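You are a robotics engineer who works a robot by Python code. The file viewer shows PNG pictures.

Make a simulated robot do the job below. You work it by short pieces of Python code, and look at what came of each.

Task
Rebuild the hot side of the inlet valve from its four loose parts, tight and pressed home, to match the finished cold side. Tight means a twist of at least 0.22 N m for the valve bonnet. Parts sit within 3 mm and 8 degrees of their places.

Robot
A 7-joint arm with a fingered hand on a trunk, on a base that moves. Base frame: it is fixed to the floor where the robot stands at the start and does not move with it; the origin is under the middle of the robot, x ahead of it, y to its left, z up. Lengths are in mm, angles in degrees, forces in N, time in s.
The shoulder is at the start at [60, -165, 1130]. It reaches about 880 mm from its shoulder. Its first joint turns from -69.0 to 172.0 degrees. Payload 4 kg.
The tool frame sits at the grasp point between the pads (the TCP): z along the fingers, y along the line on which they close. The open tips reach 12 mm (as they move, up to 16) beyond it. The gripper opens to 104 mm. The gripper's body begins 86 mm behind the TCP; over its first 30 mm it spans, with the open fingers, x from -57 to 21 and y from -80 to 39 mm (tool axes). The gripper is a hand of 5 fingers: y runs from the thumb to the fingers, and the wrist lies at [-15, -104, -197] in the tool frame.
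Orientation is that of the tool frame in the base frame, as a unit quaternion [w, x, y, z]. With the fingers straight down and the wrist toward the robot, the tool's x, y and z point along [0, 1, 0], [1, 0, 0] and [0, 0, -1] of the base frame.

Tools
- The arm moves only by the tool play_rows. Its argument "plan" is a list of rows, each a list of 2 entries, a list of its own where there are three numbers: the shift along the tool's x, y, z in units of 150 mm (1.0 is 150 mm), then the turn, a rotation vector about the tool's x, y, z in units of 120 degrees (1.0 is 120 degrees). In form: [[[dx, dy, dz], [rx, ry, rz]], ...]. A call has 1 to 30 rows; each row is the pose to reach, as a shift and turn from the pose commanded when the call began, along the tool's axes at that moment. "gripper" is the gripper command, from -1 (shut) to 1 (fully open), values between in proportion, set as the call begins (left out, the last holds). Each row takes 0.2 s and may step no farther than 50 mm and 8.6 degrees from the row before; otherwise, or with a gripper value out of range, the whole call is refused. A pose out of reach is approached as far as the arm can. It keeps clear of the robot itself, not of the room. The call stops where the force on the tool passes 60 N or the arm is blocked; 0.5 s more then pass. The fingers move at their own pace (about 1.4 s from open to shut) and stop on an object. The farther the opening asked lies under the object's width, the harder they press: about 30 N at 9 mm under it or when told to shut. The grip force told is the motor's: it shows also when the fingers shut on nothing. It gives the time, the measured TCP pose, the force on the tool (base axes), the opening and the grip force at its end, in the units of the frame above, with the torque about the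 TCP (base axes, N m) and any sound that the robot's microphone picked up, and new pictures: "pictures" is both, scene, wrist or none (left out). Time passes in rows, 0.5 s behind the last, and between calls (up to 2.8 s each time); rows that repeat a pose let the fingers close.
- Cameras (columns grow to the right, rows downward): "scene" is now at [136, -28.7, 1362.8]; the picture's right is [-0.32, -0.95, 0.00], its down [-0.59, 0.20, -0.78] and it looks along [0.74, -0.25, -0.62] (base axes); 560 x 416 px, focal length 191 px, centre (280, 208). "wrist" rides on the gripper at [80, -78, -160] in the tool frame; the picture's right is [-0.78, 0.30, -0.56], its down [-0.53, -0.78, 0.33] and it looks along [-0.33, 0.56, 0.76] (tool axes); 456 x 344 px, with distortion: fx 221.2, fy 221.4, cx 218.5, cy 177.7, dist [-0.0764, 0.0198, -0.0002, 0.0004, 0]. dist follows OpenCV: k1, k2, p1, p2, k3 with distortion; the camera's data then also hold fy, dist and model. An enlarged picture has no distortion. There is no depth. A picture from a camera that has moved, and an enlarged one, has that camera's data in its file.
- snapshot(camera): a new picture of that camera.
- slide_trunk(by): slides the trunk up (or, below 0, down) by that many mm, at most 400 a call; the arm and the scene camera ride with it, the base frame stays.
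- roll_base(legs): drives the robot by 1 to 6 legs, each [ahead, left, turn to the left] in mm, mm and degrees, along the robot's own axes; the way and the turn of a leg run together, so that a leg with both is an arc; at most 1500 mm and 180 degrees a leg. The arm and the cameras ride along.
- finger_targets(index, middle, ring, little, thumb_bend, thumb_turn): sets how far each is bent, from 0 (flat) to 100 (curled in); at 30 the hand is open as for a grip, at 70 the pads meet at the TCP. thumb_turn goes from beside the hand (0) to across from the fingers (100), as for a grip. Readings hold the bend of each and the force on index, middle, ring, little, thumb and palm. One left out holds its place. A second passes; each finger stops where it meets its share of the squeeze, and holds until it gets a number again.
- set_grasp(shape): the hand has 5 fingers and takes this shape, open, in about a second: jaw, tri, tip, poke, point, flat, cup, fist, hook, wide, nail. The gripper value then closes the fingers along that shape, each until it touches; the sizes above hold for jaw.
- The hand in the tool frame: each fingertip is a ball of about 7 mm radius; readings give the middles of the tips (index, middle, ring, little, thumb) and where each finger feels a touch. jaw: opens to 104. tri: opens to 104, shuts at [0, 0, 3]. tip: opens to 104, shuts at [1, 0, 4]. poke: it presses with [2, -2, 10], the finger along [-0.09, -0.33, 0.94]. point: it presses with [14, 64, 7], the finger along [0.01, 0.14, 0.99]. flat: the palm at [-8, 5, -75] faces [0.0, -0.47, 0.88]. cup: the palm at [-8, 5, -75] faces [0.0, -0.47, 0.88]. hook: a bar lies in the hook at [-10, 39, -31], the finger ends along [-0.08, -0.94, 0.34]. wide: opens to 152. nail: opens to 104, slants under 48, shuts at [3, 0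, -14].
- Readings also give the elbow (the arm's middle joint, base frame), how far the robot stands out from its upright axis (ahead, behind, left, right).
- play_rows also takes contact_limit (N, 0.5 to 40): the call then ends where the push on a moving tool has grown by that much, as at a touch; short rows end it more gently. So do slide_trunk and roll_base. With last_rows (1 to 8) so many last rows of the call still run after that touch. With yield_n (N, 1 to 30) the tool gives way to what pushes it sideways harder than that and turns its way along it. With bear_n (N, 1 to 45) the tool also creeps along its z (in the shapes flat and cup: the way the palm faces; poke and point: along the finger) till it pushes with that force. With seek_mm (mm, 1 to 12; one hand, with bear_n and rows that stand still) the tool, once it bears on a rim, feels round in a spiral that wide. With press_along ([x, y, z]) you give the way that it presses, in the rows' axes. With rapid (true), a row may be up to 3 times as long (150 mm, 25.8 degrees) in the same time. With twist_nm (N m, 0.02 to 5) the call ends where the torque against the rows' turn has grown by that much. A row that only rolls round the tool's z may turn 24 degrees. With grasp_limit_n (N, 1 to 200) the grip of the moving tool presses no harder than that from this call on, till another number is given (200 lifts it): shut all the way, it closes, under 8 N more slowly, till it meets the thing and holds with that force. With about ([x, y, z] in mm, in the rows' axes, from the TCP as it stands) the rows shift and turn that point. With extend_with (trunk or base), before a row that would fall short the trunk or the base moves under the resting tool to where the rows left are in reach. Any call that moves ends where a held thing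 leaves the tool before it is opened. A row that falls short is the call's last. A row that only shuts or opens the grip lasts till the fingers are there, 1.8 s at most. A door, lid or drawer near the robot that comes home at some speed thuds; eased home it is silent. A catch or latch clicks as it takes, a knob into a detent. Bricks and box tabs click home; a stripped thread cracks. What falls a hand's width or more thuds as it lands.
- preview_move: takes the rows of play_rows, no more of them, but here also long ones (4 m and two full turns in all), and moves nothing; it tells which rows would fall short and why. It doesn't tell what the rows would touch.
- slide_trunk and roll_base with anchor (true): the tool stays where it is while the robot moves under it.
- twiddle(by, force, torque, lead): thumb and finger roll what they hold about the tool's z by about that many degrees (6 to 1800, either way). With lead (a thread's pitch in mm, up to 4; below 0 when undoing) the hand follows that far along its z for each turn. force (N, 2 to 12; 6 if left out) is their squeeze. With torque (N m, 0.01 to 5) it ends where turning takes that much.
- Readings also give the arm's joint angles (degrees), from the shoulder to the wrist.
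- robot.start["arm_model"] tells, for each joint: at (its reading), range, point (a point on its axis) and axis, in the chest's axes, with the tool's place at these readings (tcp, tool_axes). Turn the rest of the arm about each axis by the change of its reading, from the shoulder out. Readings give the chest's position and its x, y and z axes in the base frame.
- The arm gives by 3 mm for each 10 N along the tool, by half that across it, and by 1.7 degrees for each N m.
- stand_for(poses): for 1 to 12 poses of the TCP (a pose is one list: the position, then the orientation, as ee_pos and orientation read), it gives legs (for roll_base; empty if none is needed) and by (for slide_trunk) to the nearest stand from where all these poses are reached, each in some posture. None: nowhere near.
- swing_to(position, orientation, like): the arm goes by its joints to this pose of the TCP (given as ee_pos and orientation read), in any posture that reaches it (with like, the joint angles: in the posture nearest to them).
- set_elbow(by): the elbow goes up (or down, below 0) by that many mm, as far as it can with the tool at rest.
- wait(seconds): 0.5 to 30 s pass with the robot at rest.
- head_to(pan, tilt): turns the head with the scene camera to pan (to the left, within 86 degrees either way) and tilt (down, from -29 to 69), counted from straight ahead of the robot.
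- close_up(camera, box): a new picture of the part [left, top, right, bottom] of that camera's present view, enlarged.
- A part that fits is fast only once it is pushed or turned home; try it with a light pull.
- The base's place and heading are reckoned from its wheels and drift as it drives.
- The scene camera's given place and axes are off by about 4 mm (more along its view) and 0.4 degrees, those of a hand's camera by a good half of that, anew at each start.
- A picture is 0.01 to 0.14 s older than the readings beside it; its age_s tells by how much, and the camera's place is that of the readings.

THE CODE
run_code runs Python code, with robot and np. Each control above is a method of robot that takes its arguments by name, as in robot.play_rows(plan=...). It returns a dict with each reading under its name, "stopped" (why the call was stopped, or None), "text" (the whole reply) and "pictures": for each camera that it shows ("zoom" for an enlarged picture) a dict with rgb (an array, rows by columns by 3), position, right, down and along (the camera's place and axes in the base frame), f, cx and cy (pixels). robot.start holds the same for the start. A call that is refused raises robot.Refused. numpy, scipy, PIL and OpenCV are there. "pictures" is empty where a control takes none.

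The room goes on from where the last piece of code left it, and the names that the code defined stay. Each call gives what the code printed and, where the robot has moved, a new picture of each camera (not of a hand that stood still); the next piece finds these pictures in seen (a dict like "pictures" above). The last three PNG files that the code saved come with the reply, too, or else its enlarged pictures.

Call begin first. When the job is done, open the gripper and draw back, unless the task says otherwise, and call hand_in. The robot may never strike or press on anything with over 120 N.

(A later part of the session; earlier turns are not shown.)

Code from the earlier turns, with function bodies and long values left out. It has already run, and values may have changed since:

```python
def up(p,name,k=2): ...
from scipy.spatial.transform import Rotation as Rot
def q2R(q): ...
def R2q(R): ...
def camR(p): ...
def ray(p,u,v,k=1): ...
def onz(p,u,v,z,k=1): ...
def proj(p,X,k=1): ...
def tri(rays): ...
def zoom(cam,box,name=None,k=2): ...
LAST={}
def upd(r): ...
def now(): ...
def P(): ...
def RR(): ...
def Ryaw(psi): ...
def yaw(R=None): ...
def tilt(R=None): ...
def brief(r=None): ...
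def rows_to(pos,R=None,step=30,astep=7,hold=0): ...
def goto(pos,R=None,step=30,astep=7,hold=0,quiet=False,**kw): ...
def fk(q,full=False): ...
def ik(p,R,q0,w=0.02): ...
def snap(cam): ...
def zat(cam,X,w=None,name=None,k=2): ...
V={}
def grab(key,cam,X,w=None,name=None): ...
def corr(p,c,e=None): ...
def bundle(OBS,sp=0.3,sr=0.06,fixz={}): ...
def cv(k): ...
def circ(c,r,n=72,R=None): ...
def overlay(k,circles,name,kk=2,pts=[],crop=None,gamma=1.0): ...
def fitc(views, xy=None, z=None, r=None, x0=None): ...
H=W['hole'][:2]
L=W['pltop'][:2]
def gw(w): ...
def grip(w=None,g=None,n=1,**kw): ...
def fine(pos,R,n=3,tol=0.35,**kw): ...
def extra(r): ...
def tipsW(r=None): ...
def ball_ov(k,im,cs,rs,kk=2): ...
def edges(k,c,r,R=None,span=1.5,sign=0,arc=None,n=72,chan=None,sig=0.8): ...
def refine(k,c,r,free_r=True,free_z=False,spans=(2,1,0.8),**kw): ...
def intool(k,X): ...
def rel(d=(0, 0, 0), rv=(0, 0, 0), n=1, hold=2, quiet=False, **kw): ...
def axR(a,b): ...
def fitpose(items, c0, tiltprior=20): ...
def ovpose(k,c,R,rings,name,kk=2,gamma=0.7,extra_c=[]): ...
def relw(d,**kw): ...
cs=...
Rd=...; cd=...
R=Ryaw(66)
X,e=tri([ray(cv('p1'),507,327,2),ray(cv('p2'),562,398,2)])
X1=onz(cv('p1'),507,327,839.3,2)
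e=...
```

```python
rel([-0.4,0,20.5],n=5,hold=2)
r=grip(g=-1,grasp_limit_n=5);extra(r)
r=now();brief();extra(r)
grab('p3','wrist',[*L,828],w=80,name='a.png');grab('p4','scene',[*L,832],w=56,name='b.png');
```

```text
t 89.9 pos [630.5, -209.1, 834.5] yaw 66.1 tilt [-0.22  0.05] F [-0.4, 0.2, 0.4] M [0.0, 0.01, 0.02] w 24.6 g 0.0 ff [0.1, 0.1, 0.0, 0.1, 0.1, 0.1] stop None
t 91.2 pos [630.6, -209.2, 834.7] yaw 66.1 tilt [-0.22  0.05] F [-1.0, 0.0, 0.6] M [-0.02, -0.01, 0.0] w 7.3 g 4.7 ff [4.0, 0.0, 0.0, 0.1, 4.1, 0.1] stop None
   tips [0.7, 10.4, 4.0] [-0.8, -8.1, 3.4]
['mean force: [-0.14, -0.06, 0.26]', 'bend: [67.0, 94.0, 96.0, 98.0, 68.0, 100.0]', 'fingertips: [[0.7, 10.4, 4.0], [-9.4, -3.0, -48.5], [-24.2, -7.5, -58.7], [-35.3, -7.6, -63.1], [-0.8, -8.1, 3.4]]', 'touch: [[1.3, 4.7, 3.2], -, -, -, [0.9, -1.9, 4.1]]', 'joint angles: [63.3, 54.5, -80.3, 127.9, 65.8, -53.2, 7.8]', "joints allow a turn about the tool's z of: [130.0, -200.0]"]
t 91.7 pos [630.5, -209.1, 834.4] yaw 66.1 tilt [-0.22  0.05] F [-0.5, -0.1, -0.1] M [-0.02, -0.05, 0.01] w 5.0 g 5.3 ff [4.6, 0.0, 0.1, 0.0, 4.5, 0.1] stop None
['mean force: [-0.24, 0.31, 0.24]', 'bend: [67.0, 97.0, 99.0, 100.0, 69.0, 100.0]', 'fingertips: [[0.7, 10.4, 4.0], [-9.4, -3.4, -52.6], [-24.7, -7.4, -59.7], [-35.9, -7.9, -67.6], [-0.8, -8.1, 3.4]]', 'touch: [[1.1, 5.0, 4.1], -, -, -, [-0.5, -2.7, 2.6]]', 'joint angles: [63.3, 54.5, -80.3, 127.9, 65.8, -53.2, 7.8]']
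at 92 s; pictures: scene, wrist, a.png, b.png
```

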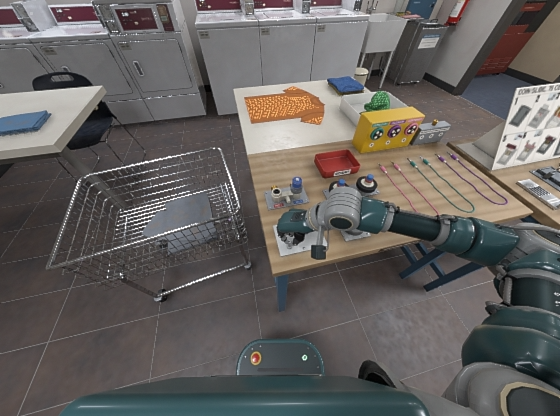

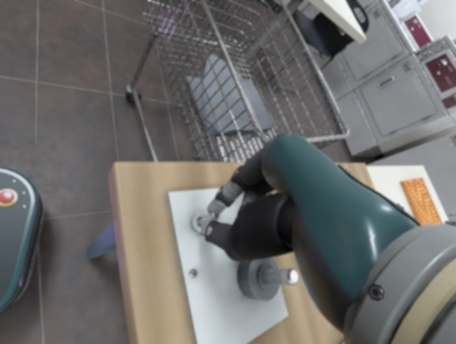

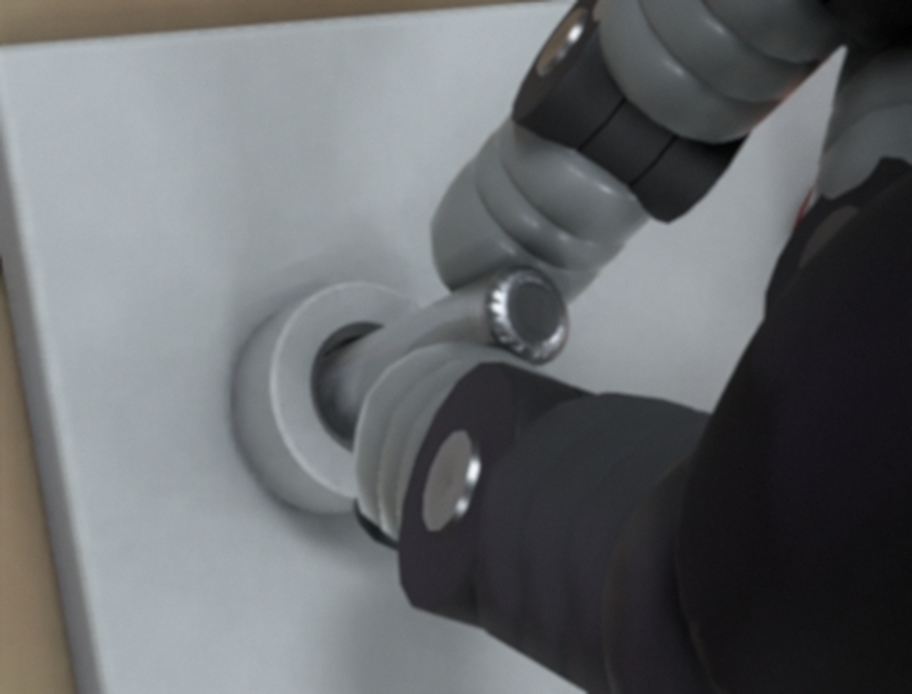

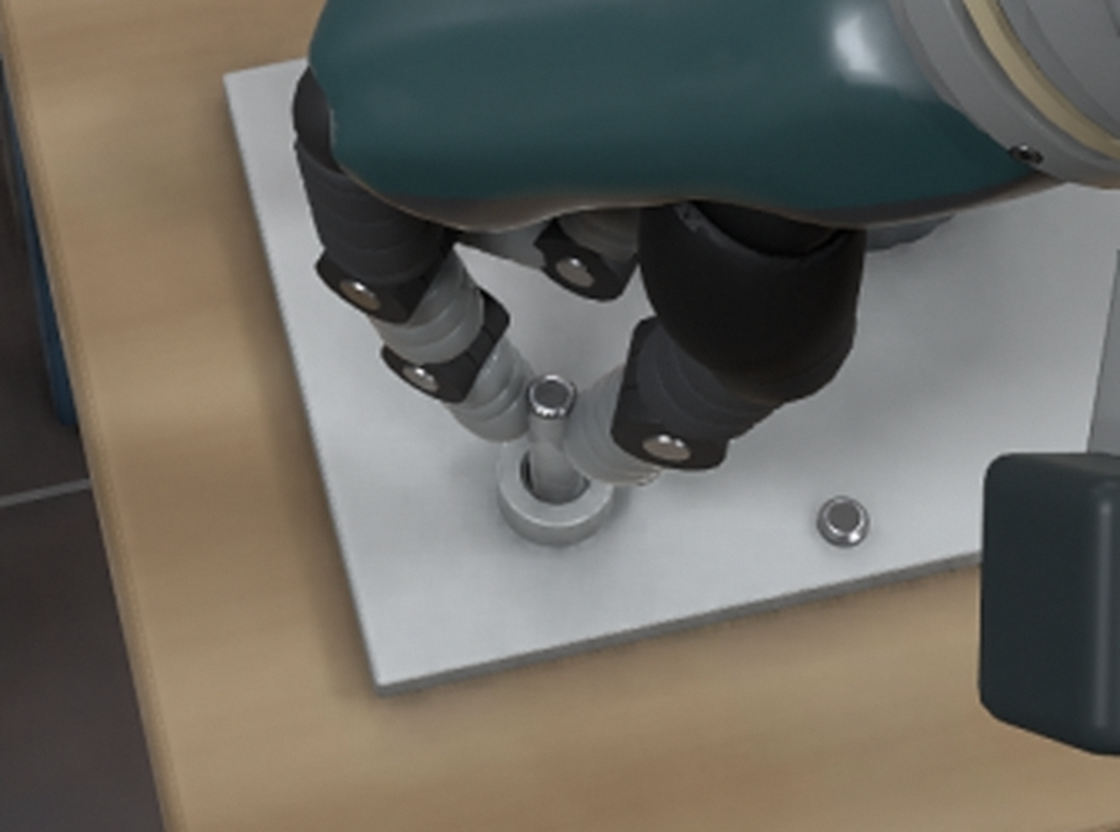

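```python
r=rel([0,0,-24],n=6,hold=2);extra(r)
grab('p5','wrist',P()+[0,0,-10],w=80,name='a.png');grab('p6','scene',P()+[0,0,-10],w=56,name='b.png');
```

```text
t 93.5 pos [632.6, -211.0, 859.5] yaw 66.1 tilt [-0.22  0.05] F [0.6, -0.1, -0.2] M [0.0, 0.0, 0.05] w 4.6 g 5.1 ff [4.5, 0.1, 0.0, 0.0, 4.5, 0.1] stop None
['mean force: [-0.17, -0.27, -0.28]', 'bend: [67.0, 100.0, 100.0, 100.0, 69.0, 100.0]', 'fingertips: [[0.7, 10.4, 4.0], [-7.1, -2.8, -56.7], [-25.1, -6.1, -63.8], [-37.8, -6.0, -68.7], [-0.8, -8.1, 3.4]]', 'touch: [[0.8, 4.8, 4.0], -, -, -, [0.4, -2.6, 2.6]]', 'joint angles: [67.2, 54.9, -79.9, 129.2, 69.4, -54.9, 8.5]', "joints allow a turn about the tool's z of: [130.0, -200.0]"]
at 94 s; pictures: scene, wrist, a.png, b.png
```

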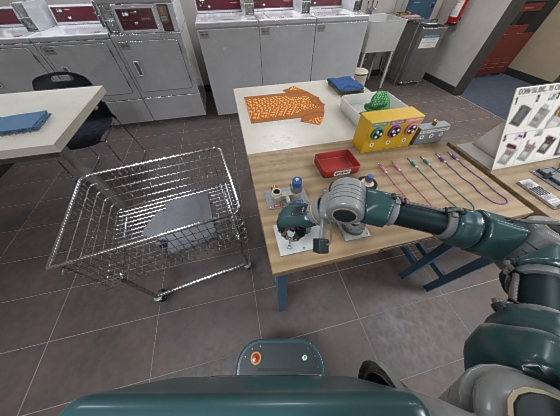

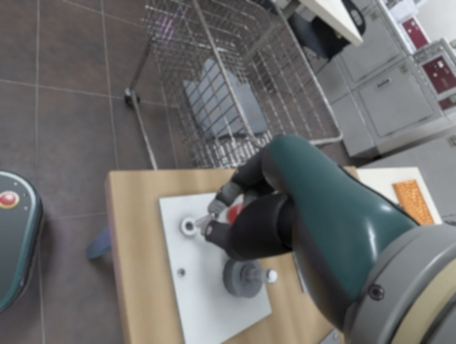

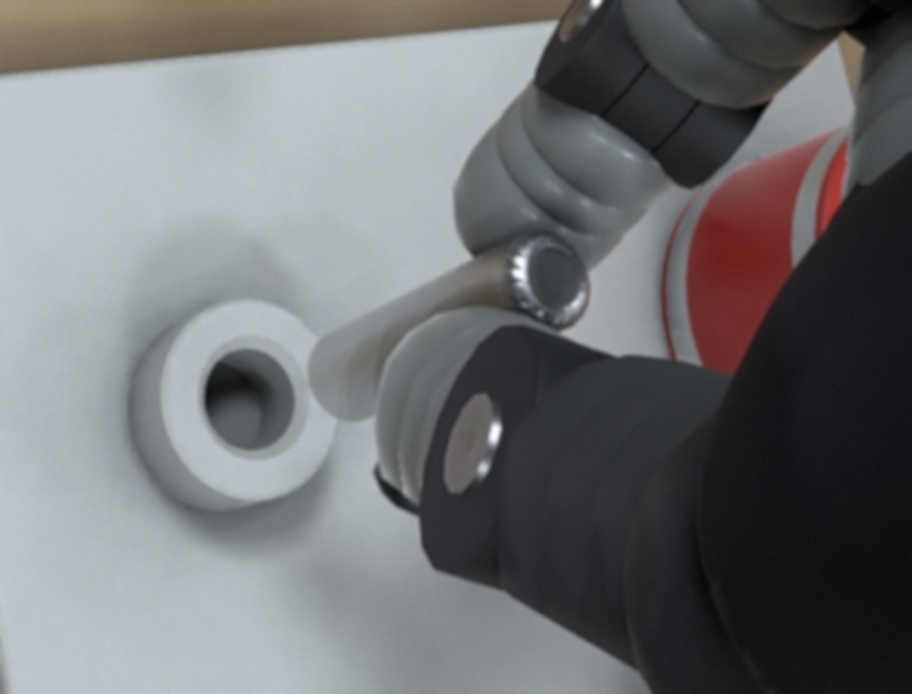

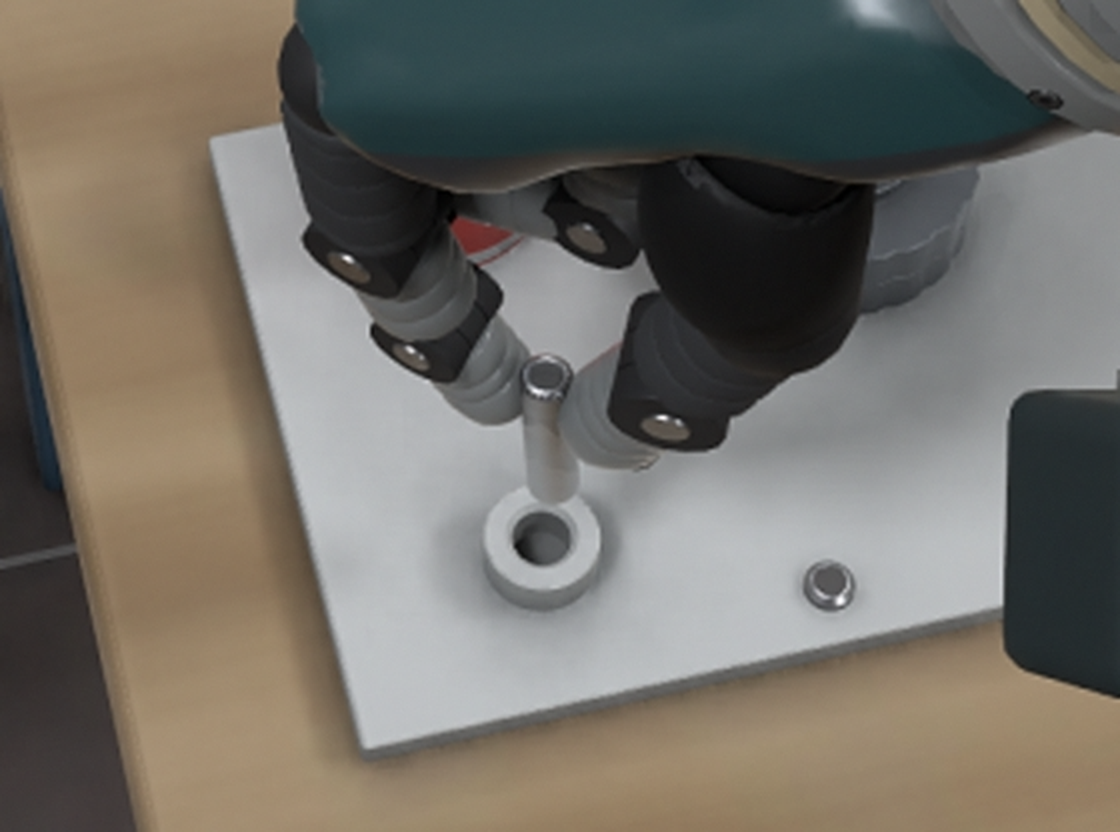

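```python
cp,Rp=fitpose([('p5',0.6,3.95,[(308,372),(320,405),(355,421),(322,335)]),('p5',32.3,2.55,[(527,278),(548,250),(577,285),(555,313)]),('p5',31,3.95,[(535,235),(589,290),(560,330)]),
 ('p6',0.6,3.95,[(529,488),(553,504),(578,487)]),('p6',32.3,2.55,[(531,374),(562,374),(546,360),(546,389)]),('p6',31,3.95,[(521,378),(572,378)])],P()+[0,0,-27])
pb=intool('p5',cp);pa=V['p5']['Rt'].T@Rp[:,2];print(pb,np.degrees(pa),LAST['chest position'])
ovpose('p5',cp,Rp,[(0.6,3.95),(32.3,2.55),(31,3.95)],'a.png');ovpose('p6',cp,Rp,[(0.6,3.95),(32.3,2.55),(31,3.95)],'b.png')
```

```text
rms mm 0.4 c [ 632.04 -210.96  832.52] axis tilt deg (x,y) [0.31 3.34]
[ 0.42 -0.17 26.98] [  1.29   3.13 -57.2 ] [235.9, -181.4, 1135.8]
at 94 s; pictures: a.png, b.png
```

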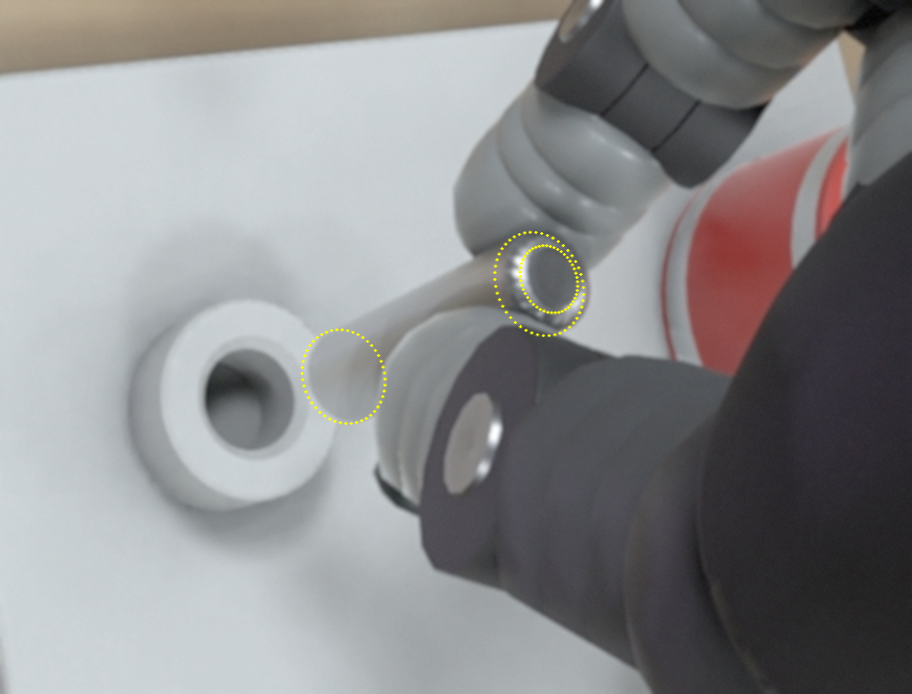

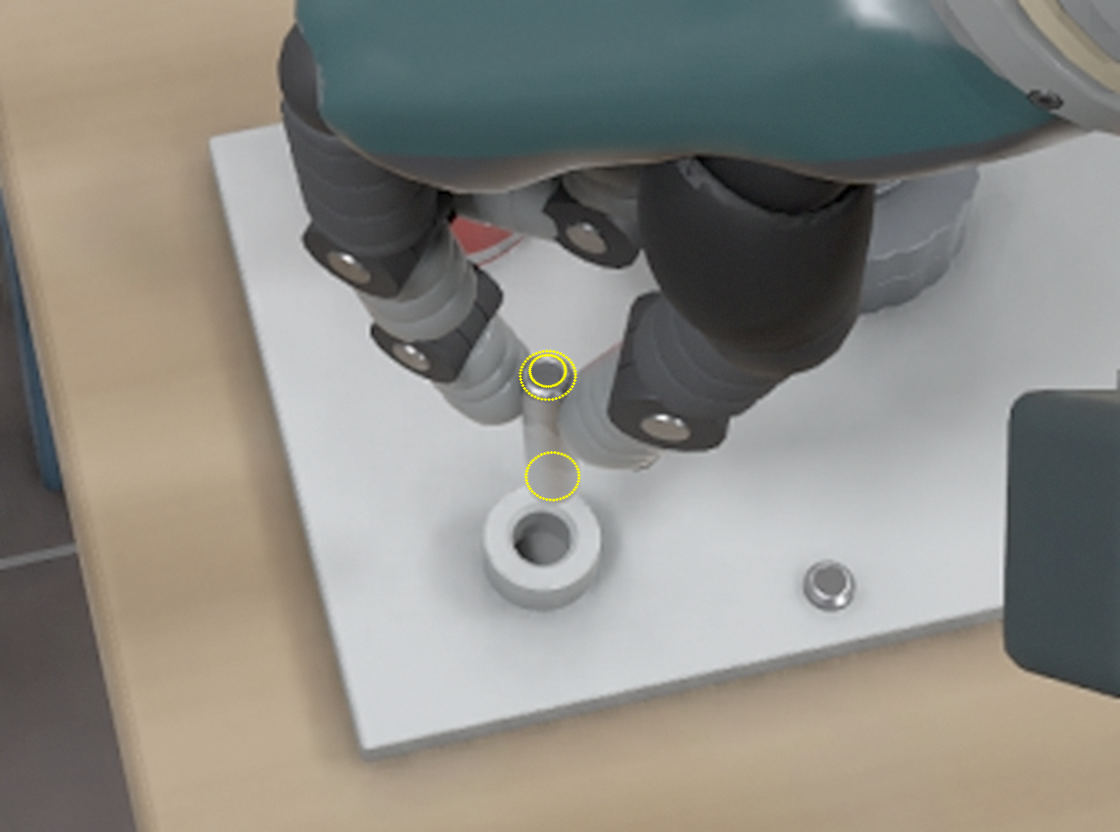

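```python
def upright(psi,ax_tool):
    R=Ryaw(psi);a=R@ax_tool;v=np.cross(a,[0,0,1.]);return Rot.from_rotvec(v/np.linalg.norm(v)*np.arcsin(np.linalg.norm(v))).as_matrix()@R
rel([0,0,-75],n=5,hold=0)
R=upright(66,pa)
Hs=np.array([828.4,-170.2])
goto(np.r_[Hs,905]-R@pb,R,step=20,hold=2)
goto(np.r_[Hs,859]-R@pb,R,step=8,hold=3)
now();brief()
grab('q1','wrist',[*H,865],w=76,name='a.png');grab('q2','scene',[*H,865],w=48,name='b.png');
```

```text
t 94.9 pos [632.9, -211.0, 933.2] yaw 66.2 tilt [-0.22  0.05] F [0.0, 0.0, -0.4] M [0.03, -0.01, 0.03] w 4.6 g 5.0 ff [4.5, 0.0, 0.0, 0.0, 4.4, 0.0] stop None
t 97.4 pos [829.0, -172.0, 934.4] yaw 66.1 tilt [-0.08  2.94] F [0.2, -0.1, 0.4] M [0.01, 0.02, 0.0] w 4.6 g 5.0 ff [4.6, 0.0, 0.0, 0.0, 4.6, 0.1] stop None
t 99.5 pos [829.5, -170.5, 885.3] yaw 66.1 tilt [0.4  3.54] F [0.0, 0.1, 0.3] M [0.02, 0.02, 0.02] w 4.6 g 5.1 ff [4.4, 0.0, 0.1, 0.0, 4.5, 0.1] stop None
t 100.0 pos [829.6, -170.6, 885.4] yaw 65.8 tilt [0.38 3.43] F [0.4, -0.4, 0.1] M [-0.03, 0.01, -0.03] w 4.6 g 5.0 ff [4.5, 0.1, 0.0, 0.0, 4.4, 0.0] stop None
at 100 s; pictures: scene, wrist, a.png, b.png
```

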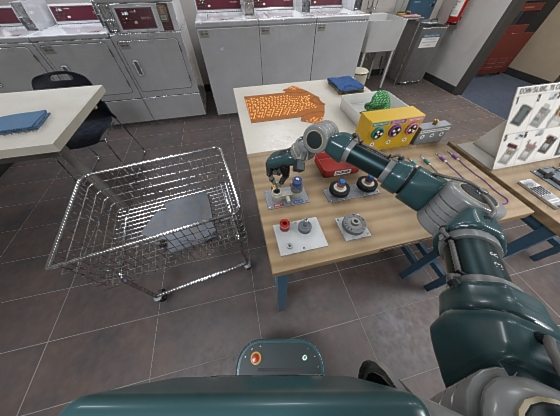

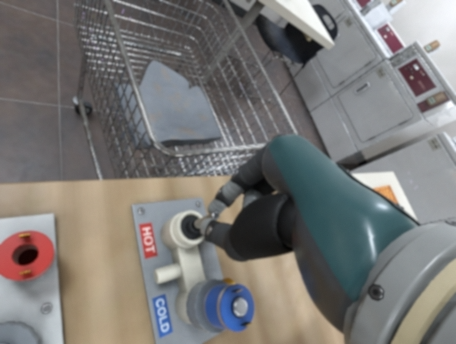

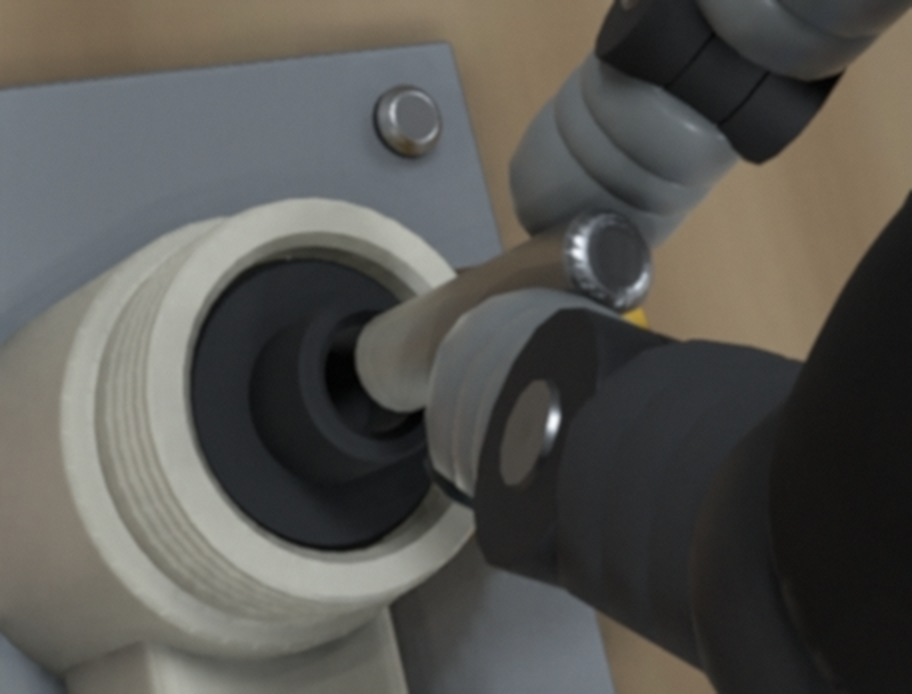

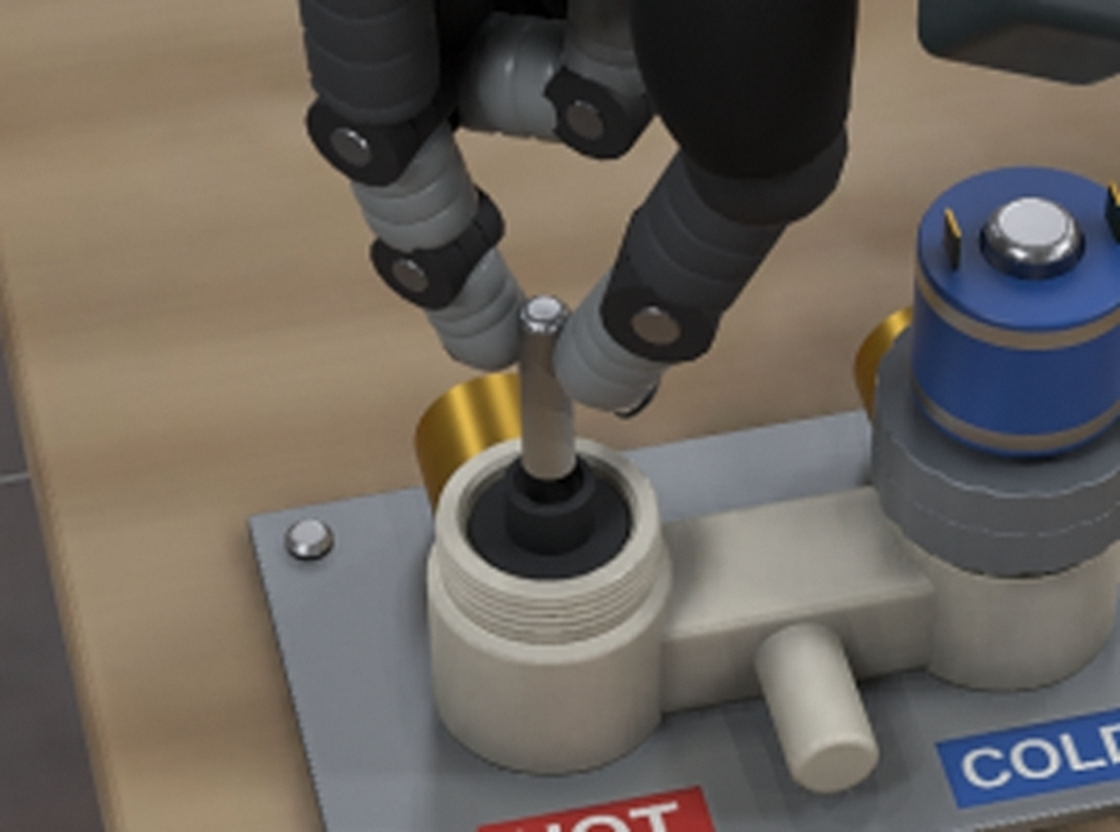

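```python
cd,Rd=fitpose([('q1',12.3,6.65,[(298,370),(315,320),(355,296),(330,440),(385,463)]),('q1',12.3,4.3,[(324,370),(340,325),(345,420),(385,438)]),('q1',2.7,12.5,[(290,260),(370,280),(330,548),(410,510)]),
 ('q2',12.3,6.65,[(507,483),(595,483),(551,517)]),('q2',12.3,4.3,[(521,483),(581,483),(551,504)]),('q2',2.7,12.5,[(469,522),(631,522)])],np.r_[H,841],tiltprior=0.5)
cp,Rp=fitpose([('q1',0.6,3.75,[(356,358),(372,395),(405,412),(368,322)]),('q1',32.3,2.55,[(588,253),(609,224),(640,260),(617,290)]),('q1',31,3.75,[(595,211),(652,268),(620,310)]),
 ('q2',0.6,3.75,[(524,462),(549,479),(575,462)]),('q2',32.3,2.55,[(528,310),(559,310),(543,298),(543,322)]),('q2',31,3.75,[(519,315),(568,315)])],P()+[0,0,-27])
top=cd+Rd[:,2]*12.3;print(top,cp-top)
ovpose('q1',cp,Rp,[(0.6,3.75),(32.3,2.55)],'a.png',extra_c=[(top,4.3),(top,6.65)]);ovpose('q2',cp,Rp,[(0.6,3.75),(32.3,2.55)],'b.png',extra_c=[(top,4.3),(top,6.65)])
```

```text
rms mm 0.43 c [ 827.4  -170.51  842.1 ] axis tilt deg (x,y) [ 0.18 -0.55]
rms mm 0.35 c [ 827.22 -170.6   858.81] axis tilt deg (x,y) [-0.08  0.43]
[ 827.44 -170.63  854.4 ] [-0.23  0.03  4.41]
at 100 s; pictures: a.png, b.png
```

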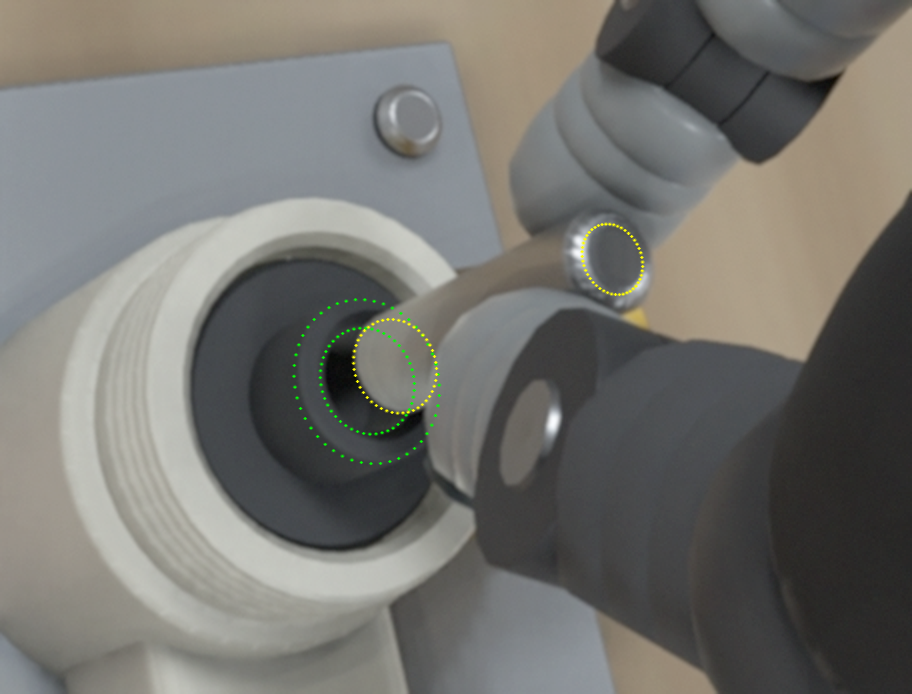

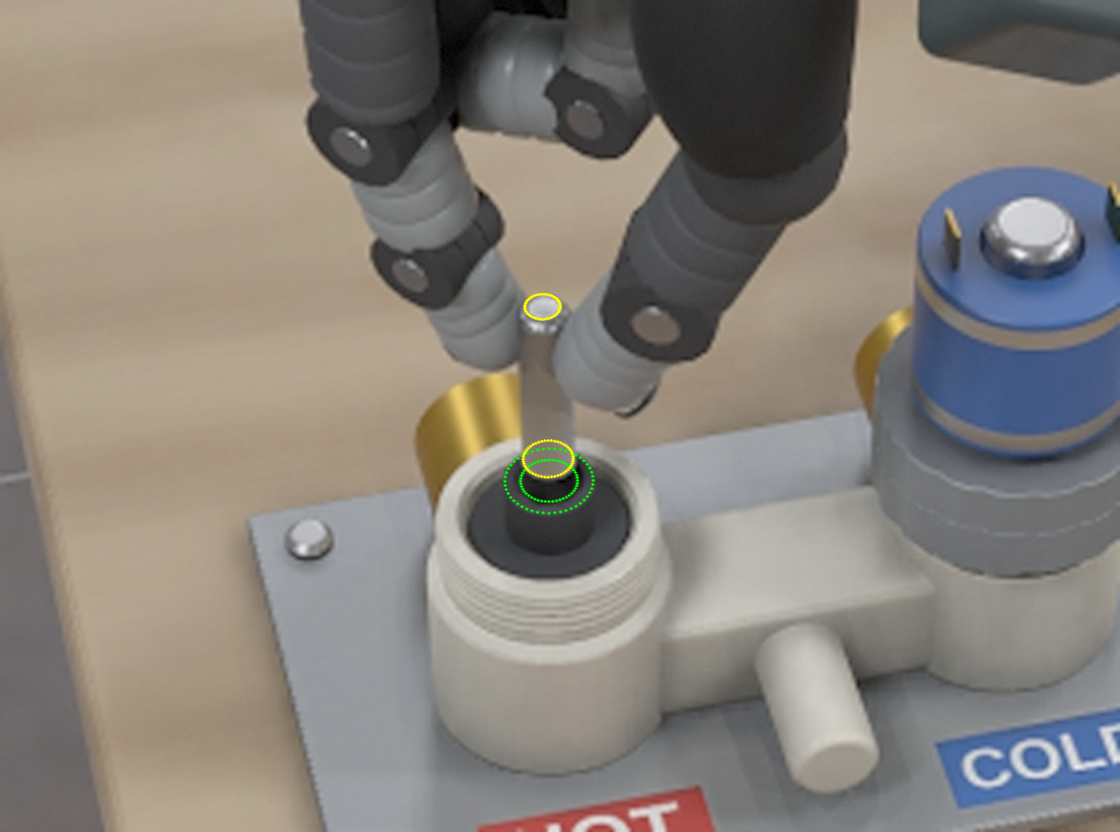

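```python
r=relw([0.1,-0.1,-8],n=10,hold=0,contact_limit=3.0);extra(r)
r=now();brief();extra(r)
grab('q3','wrist',[*H,865],w=76,name='a.png');grab('q4','scene',[*H,865],w=48,name='b.png');
```

```text
t 102.5 pos [827.4, -169.9, 876.0] yaw 65.8 tilt [0.38 3.43] F [0.1, -0.2, 0.4] M [0.01, 0.03, 0.02] w 4.4 g 5.0 ff [4.7, 0.0, 0.0, 0.1, 4.6, 0.0] stop None
['bend: [67.0, 100.0, 100.0, 100.0, 69.0, 100.0]', 'fingertips: [[0.7, 10.4, 4.0], [-7.1, -2.8, -56.7], [-24.7, -5.3, -63.9], [-37.8, -6.0, -68.7], [1.0, -7.8, 3.3]]', 'touch: [[0.9, 4.6, 4.8], -, -, -, [0.7, -2.3, 3.0]]', 'joint angles: [72.5, 33.7, -74.9, 86.2, 88.3, -55.7, -19.2]', "joints allow a turn about the tool's z of: [200.0, -100.0]"]
t 103.0 pos [827.4, -169.9, 876.1] yaw 65.8 tilt [0.38 3.43] F [-0.1, 0.8, -0.9] M [-0.01, 0.0, 0.0] w 4.4 g 5.6 ff [4.7, 0.1, 0.0, 0.1, 4.6, 0.0] stop None
['mean force: [0.01, -0.26, -0.29]', 'bend: [67.0, 100.0, 100.0, 100.0, 69.0, 100.0]', 'fingertips: [[0.7, 10.4, 4.0], [-7.1, -2.8, -56.7], [-24.7, -5.3, -63.9], [-37.8, -6.0, -68.7], [1.0, -7.8, 3.3]]', 'touch: [[0.9, 5.2, 4.2], -, -, -, [0.5, -2.0, 2.9]]', 'joint angles: [72.5, 33.7, -74.8, 86.2, 88.3, -55.7, -19.1]']
at 103 s; pictures: scene, wrist, a.png, b.png
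```

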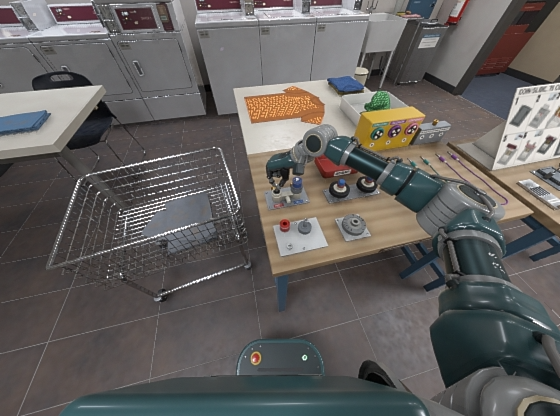

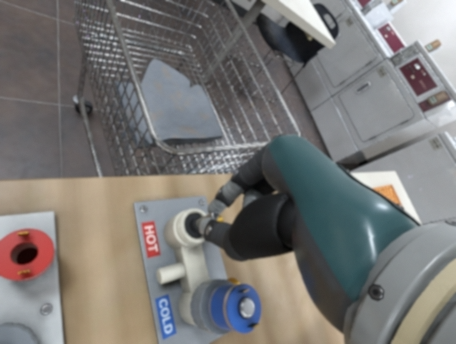

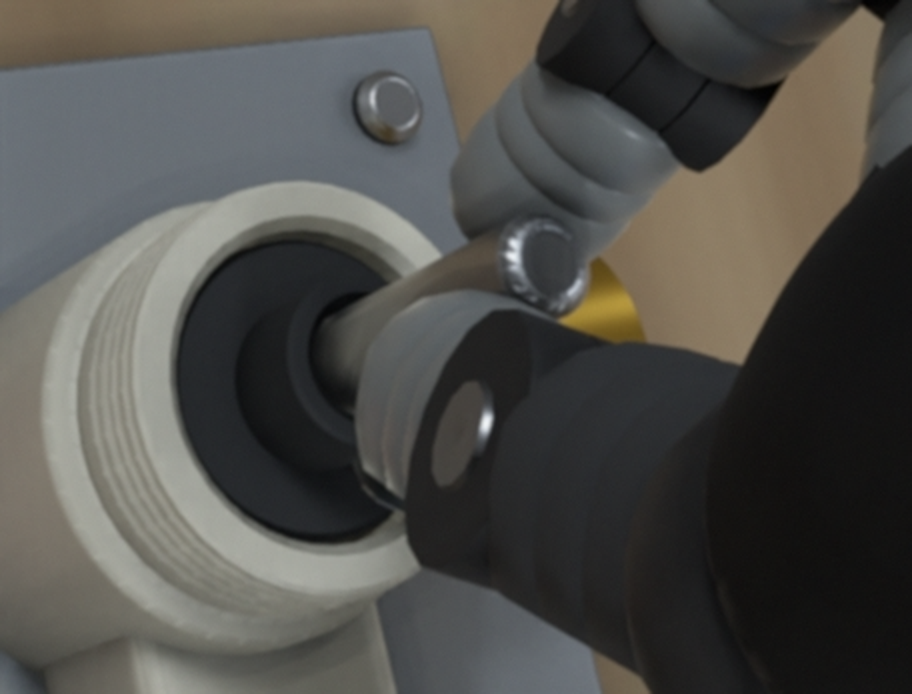

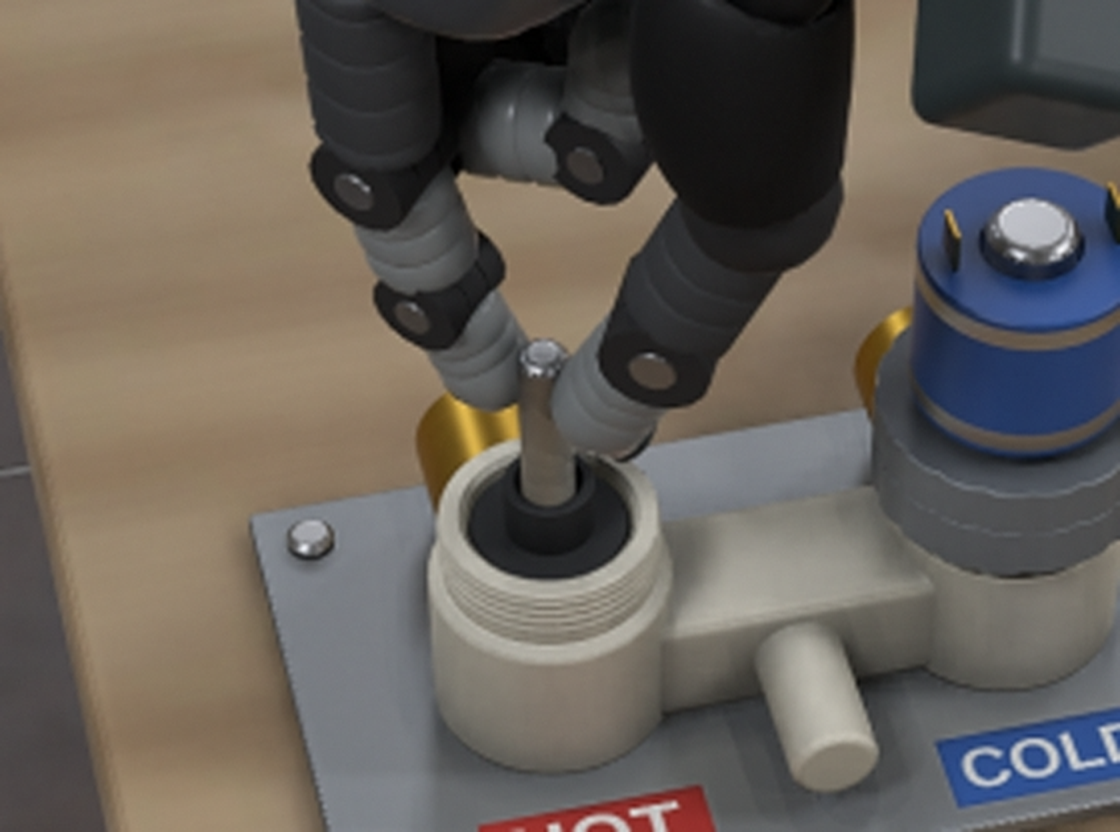

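```python
r=relw([0.2,-0.2,-9],n=12,hold=0,contact_limit=3.5);extra(r)
r=now();brief();extra(r)
grab('q3','wrist',[*H,865],w=76,name='a.png');grab('q4','scene',[*H,865],w=48,name='b.png');
```

```text
t 105.9 pos [829.3, -171.0, 870.7] yaw 66.0 tilt [0.4  3.54] F [0.4, 0.2, 1.5] M [0.01, -0.01, 0.0] w 4.1 g 4.8 ff [4.8, 0.1, 0.0, 0.0, 4.9, 0.0] stop stopped in row 12: the force on the tool changed by as much as was asked; the commanded pose now lies on the row's line, as far along as the tool got
['bend: [67.0, 100.0, 100.0, 100.0, 69.0, 100.0]', 'fingertips: [[0.7, 10.4, 4.0], [-7.1, -2.8, -56.7], [-24.7, -5.3, -63.9], [-37.8, -6.0, -68.7], [1.0, -7.8, 3.3]]', 'touch: [[1.3, 4.4, 4.1], -, -, -, [1.9, -1.4, 3.2]]', 'joint angles: [71.9, 33.5, -74.8, 85.8, 88.0, -55.4, -19.6]', "joints allow a turn about the tool's z of: [200.0, -100.0]", "stopped in row 12: the force on the tool changed by as much as was asked; the commanded pose now lies on the row's line, as far along as the tool got"]
t 106.4 pos [829.3, -171.1, 870.6] yaw 66.0 tilt [0.4  3.54] F [0.1, 0.3, 2.3] M [-0.02, 0.03, -0.01] w 4.1 g 4.8 ff [4.8, 0.0, 0.0, 0.0, 4.8, 0.0] stop None
['mean force: [-0.17, 0.27, 1.62]', 'bend: [67.0, 100.0, 100.0, 100.0, 69.0, 100.0]', 'fingertips: [[0.7, 10.4, 4.0], [-7.1, -2.8, -56.7], [-24.7, -5.3, -63.9], [-37.8, -6.0, -68.7], [1.0, -7.8, 3.3]]', 'touch: [[1.6, 5.1, 4.3], -, -, -, [1.1, -2.1, 3.4]]', 'joint angles: [71.9, 33.6, -74.8, 85.8, 88.0, -55.4, -19.6]']
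at 106 s; pictures: scene, wrist, a.png, b.png
```

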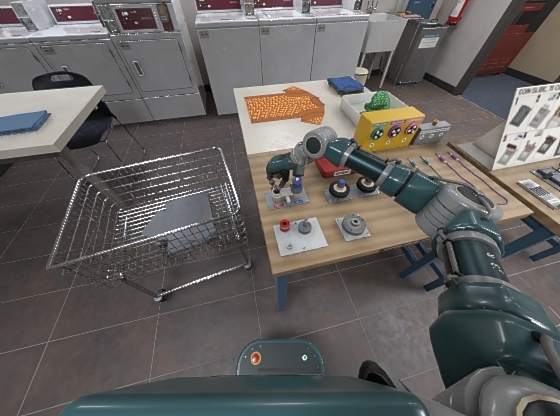

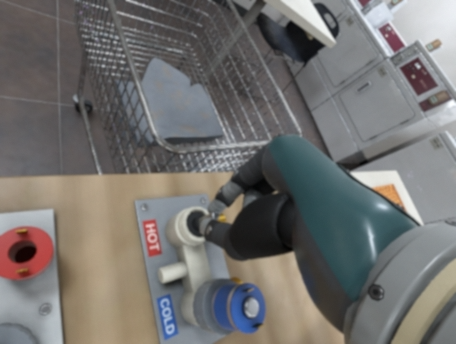

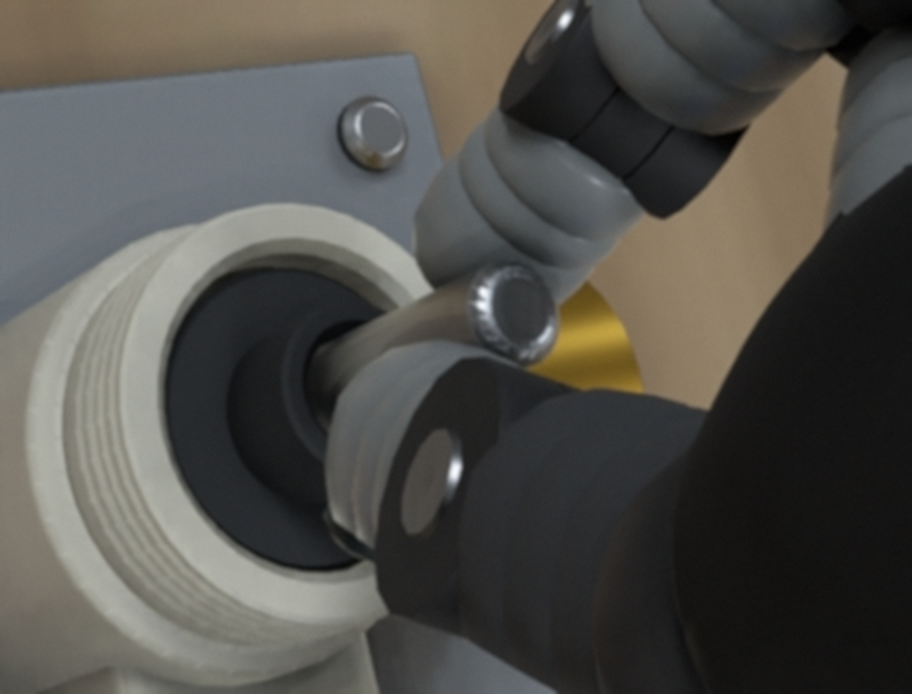

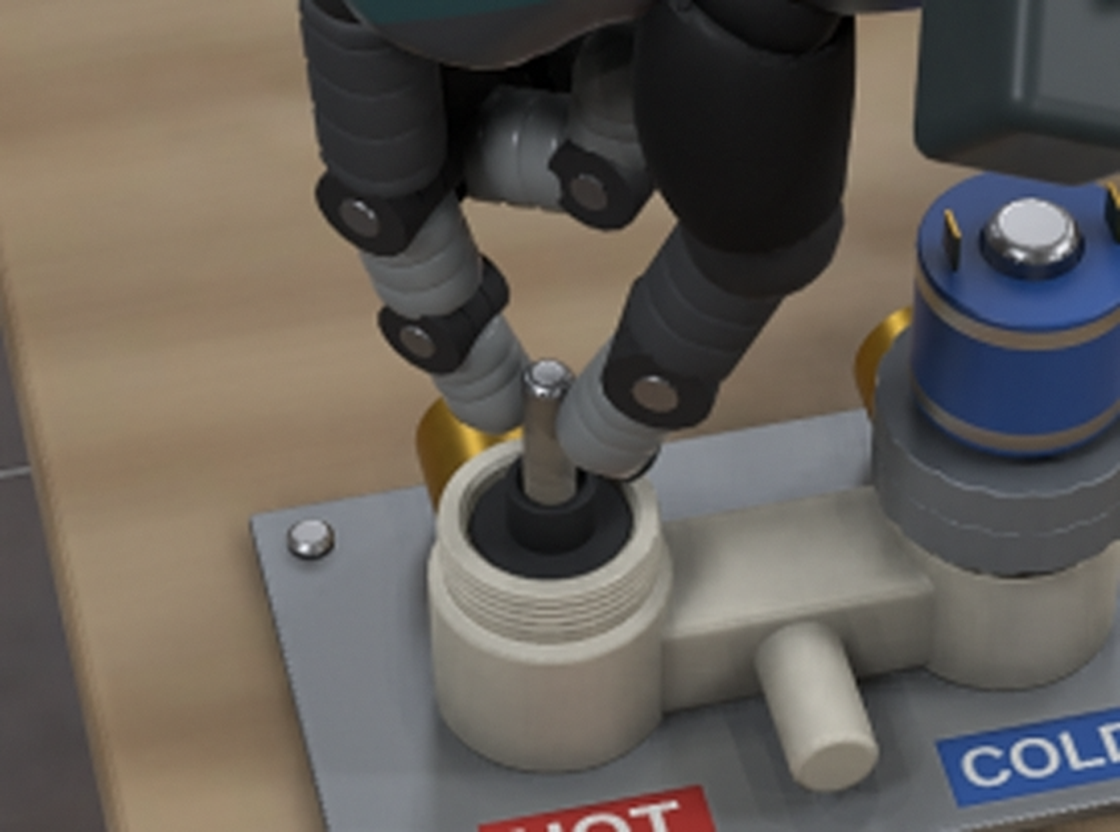

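```python
r=grip(24);extra(r)
relw([0,0,32],n=4,hold=2)
grab('q5','wrist',[*H,860],w=76,name='a.png');grab('q6','scene',[*H,860],w=48,name='b.png');
```

```text
t 108.1 pos [828.9, -171.3, 871.8] yaw 66.0 tilt [0.27 3.46] F [-0.5, -0.4, -0.4] M [0.04, 0.03, 0.01] w 23.1 g 0.1 ff [0.1, 0.1, 0.0, 0.1, 0.0, 0.0] stop None
   tips [-0.5, 18.5, 4.3] [0.3, -20.1, 3.9]
['mean force: [0.14, 0.02, 0.56]', 'bend: [60.0, 94.0, 96.0, 97.0, 61.0, 100.0]', 'fingertips: [[-0.5, 18.5, 4.3], [-8.4, -4.4, -49.3], [-24.7, -7.0, -56.0], [-36.9, -8.6, -62.2], [0.3, -20.1, 3.9]]', 'joint angles: [71.8, 33.6, -74.8, 85.8, 88.0, -55.3, -19.6]', "joints allow a turn about the tool's z of: [200.0, -100.0]"]
t 109.4 pos [829.1, -171.3, 901.2] yaw 66.1 tilt [0.31 3.68] F [0.3, 0.3, -0.7] M [0.0, -0.01, 0.04] w 23.2 g 0.0 ff [0.0, 0.0, 0.0, 0.1, 0.0, 0.0] stop None
at 109 s; pictures: scene, wrist, a.png, b.png
```

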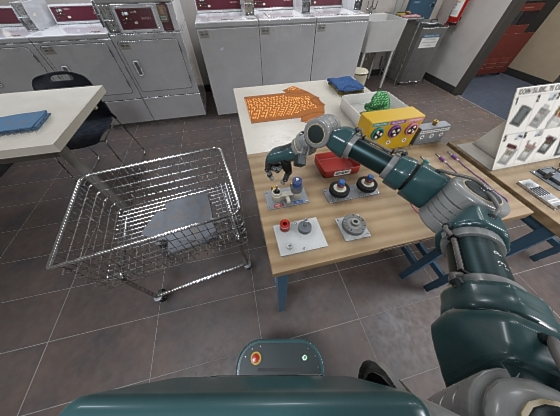

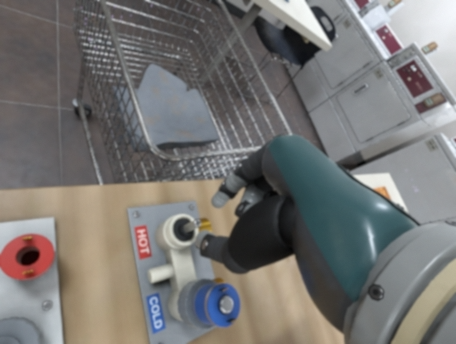

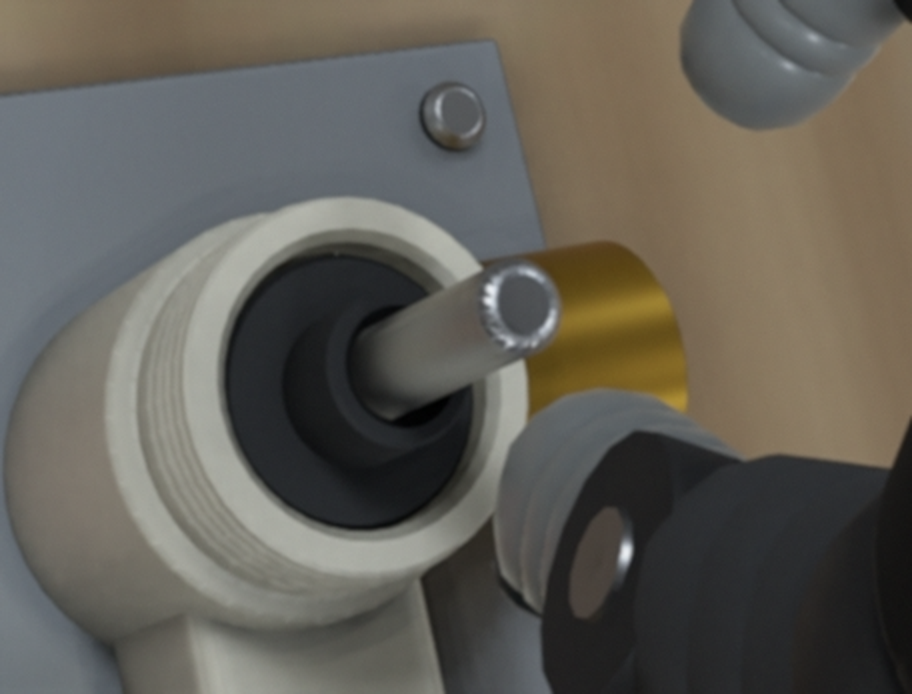

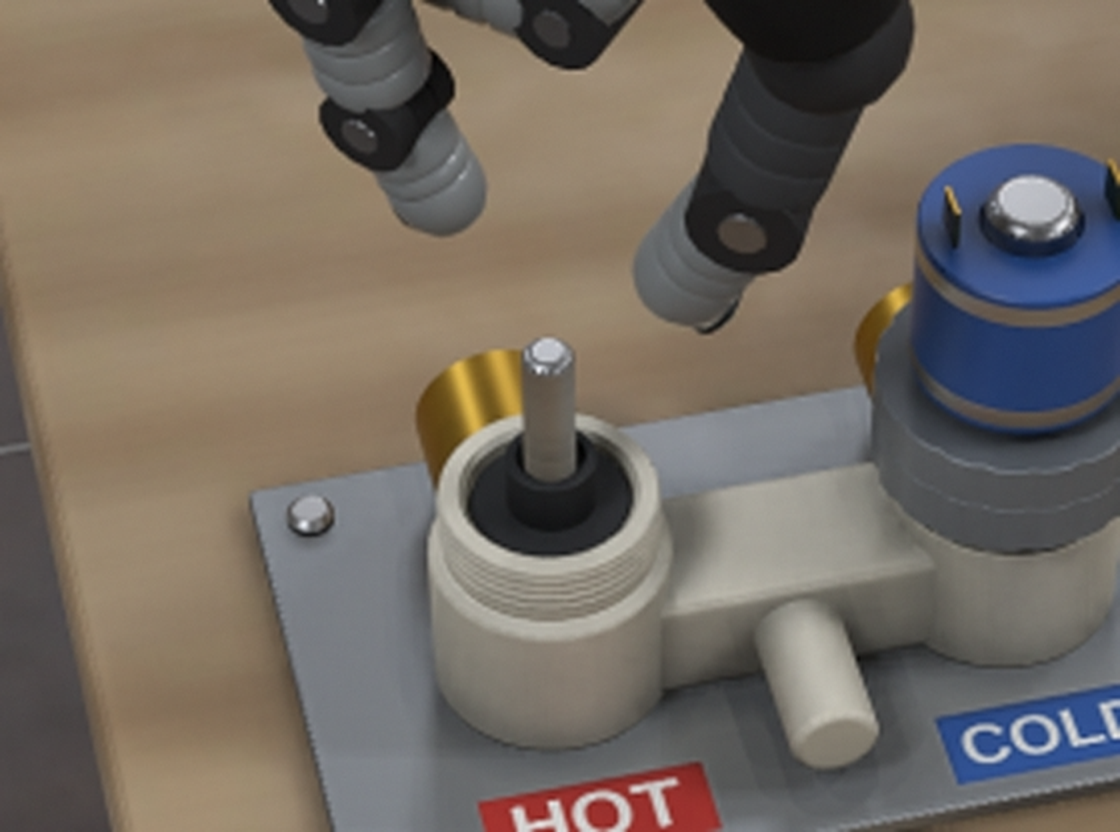

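```python
goto([830,-175,935],Ryaw(66))
grip(g=0.6)
for i,(psi,pos) in enumerate([(100,[825,-175,935]),(-15,[835,-195,935])]):
    goto(np.array(pos),Ryaw(psi),hold=2); now()
    grab('u%d'%i,'wrist',[822,-175,835],w=120,name='abc'[i]+'.png')
```

```text
t 110.2 pos [829.8, -176.2, 936.4] yaw 65.6 tilt [ 0.34 -0.07] F [-0.7, -0.2, -0.5] M [-0.01, -0.01, -0.01] w 23.2 g 0.1 ff [0.0, 0.0, 0.1, 0.0, 0.0, 0.0] stop None
t 111.2 pos [830.0, -176.4, 936.8] yaw 65.6 tilt [ 0.34 -0.07] F [0.2, -0.3, -0.2] M [-0.03, 0.0, 0.0] w 85.6 g 0.0 ff [0.0, 0.0, 0.1, 0.1, 0.0, 0.0] stop None
   tips [-0.1, 47.5, 4.7] [-0.1, -50.0, 2.5]
t 112.7 pos [824.8, -174.5, 936.0] yaw 100.1 tilt [-0.36  0.2 ] F [0.4, -0.2, -0.7] M [0.02, 0.01, 0.0] w 85.9 g 0.1 ff [0.1, 0.0, 0.1, 0.0, 0.0, 0.0] stop None
t 117.1 pos [835.1, -194.0, 934.1] yaw -15.0 tilt [-0.04 -0.32] F [0.3, -0.6, -0.5] M [0.04, 0.0, -0.03] w 85.9 g 0.1 ff [0.0, 0.1, 0.0, 0.0, 0.0, 0.1] stop None
at 118 s; pictures: scene, wrist, a.png, b.png
```

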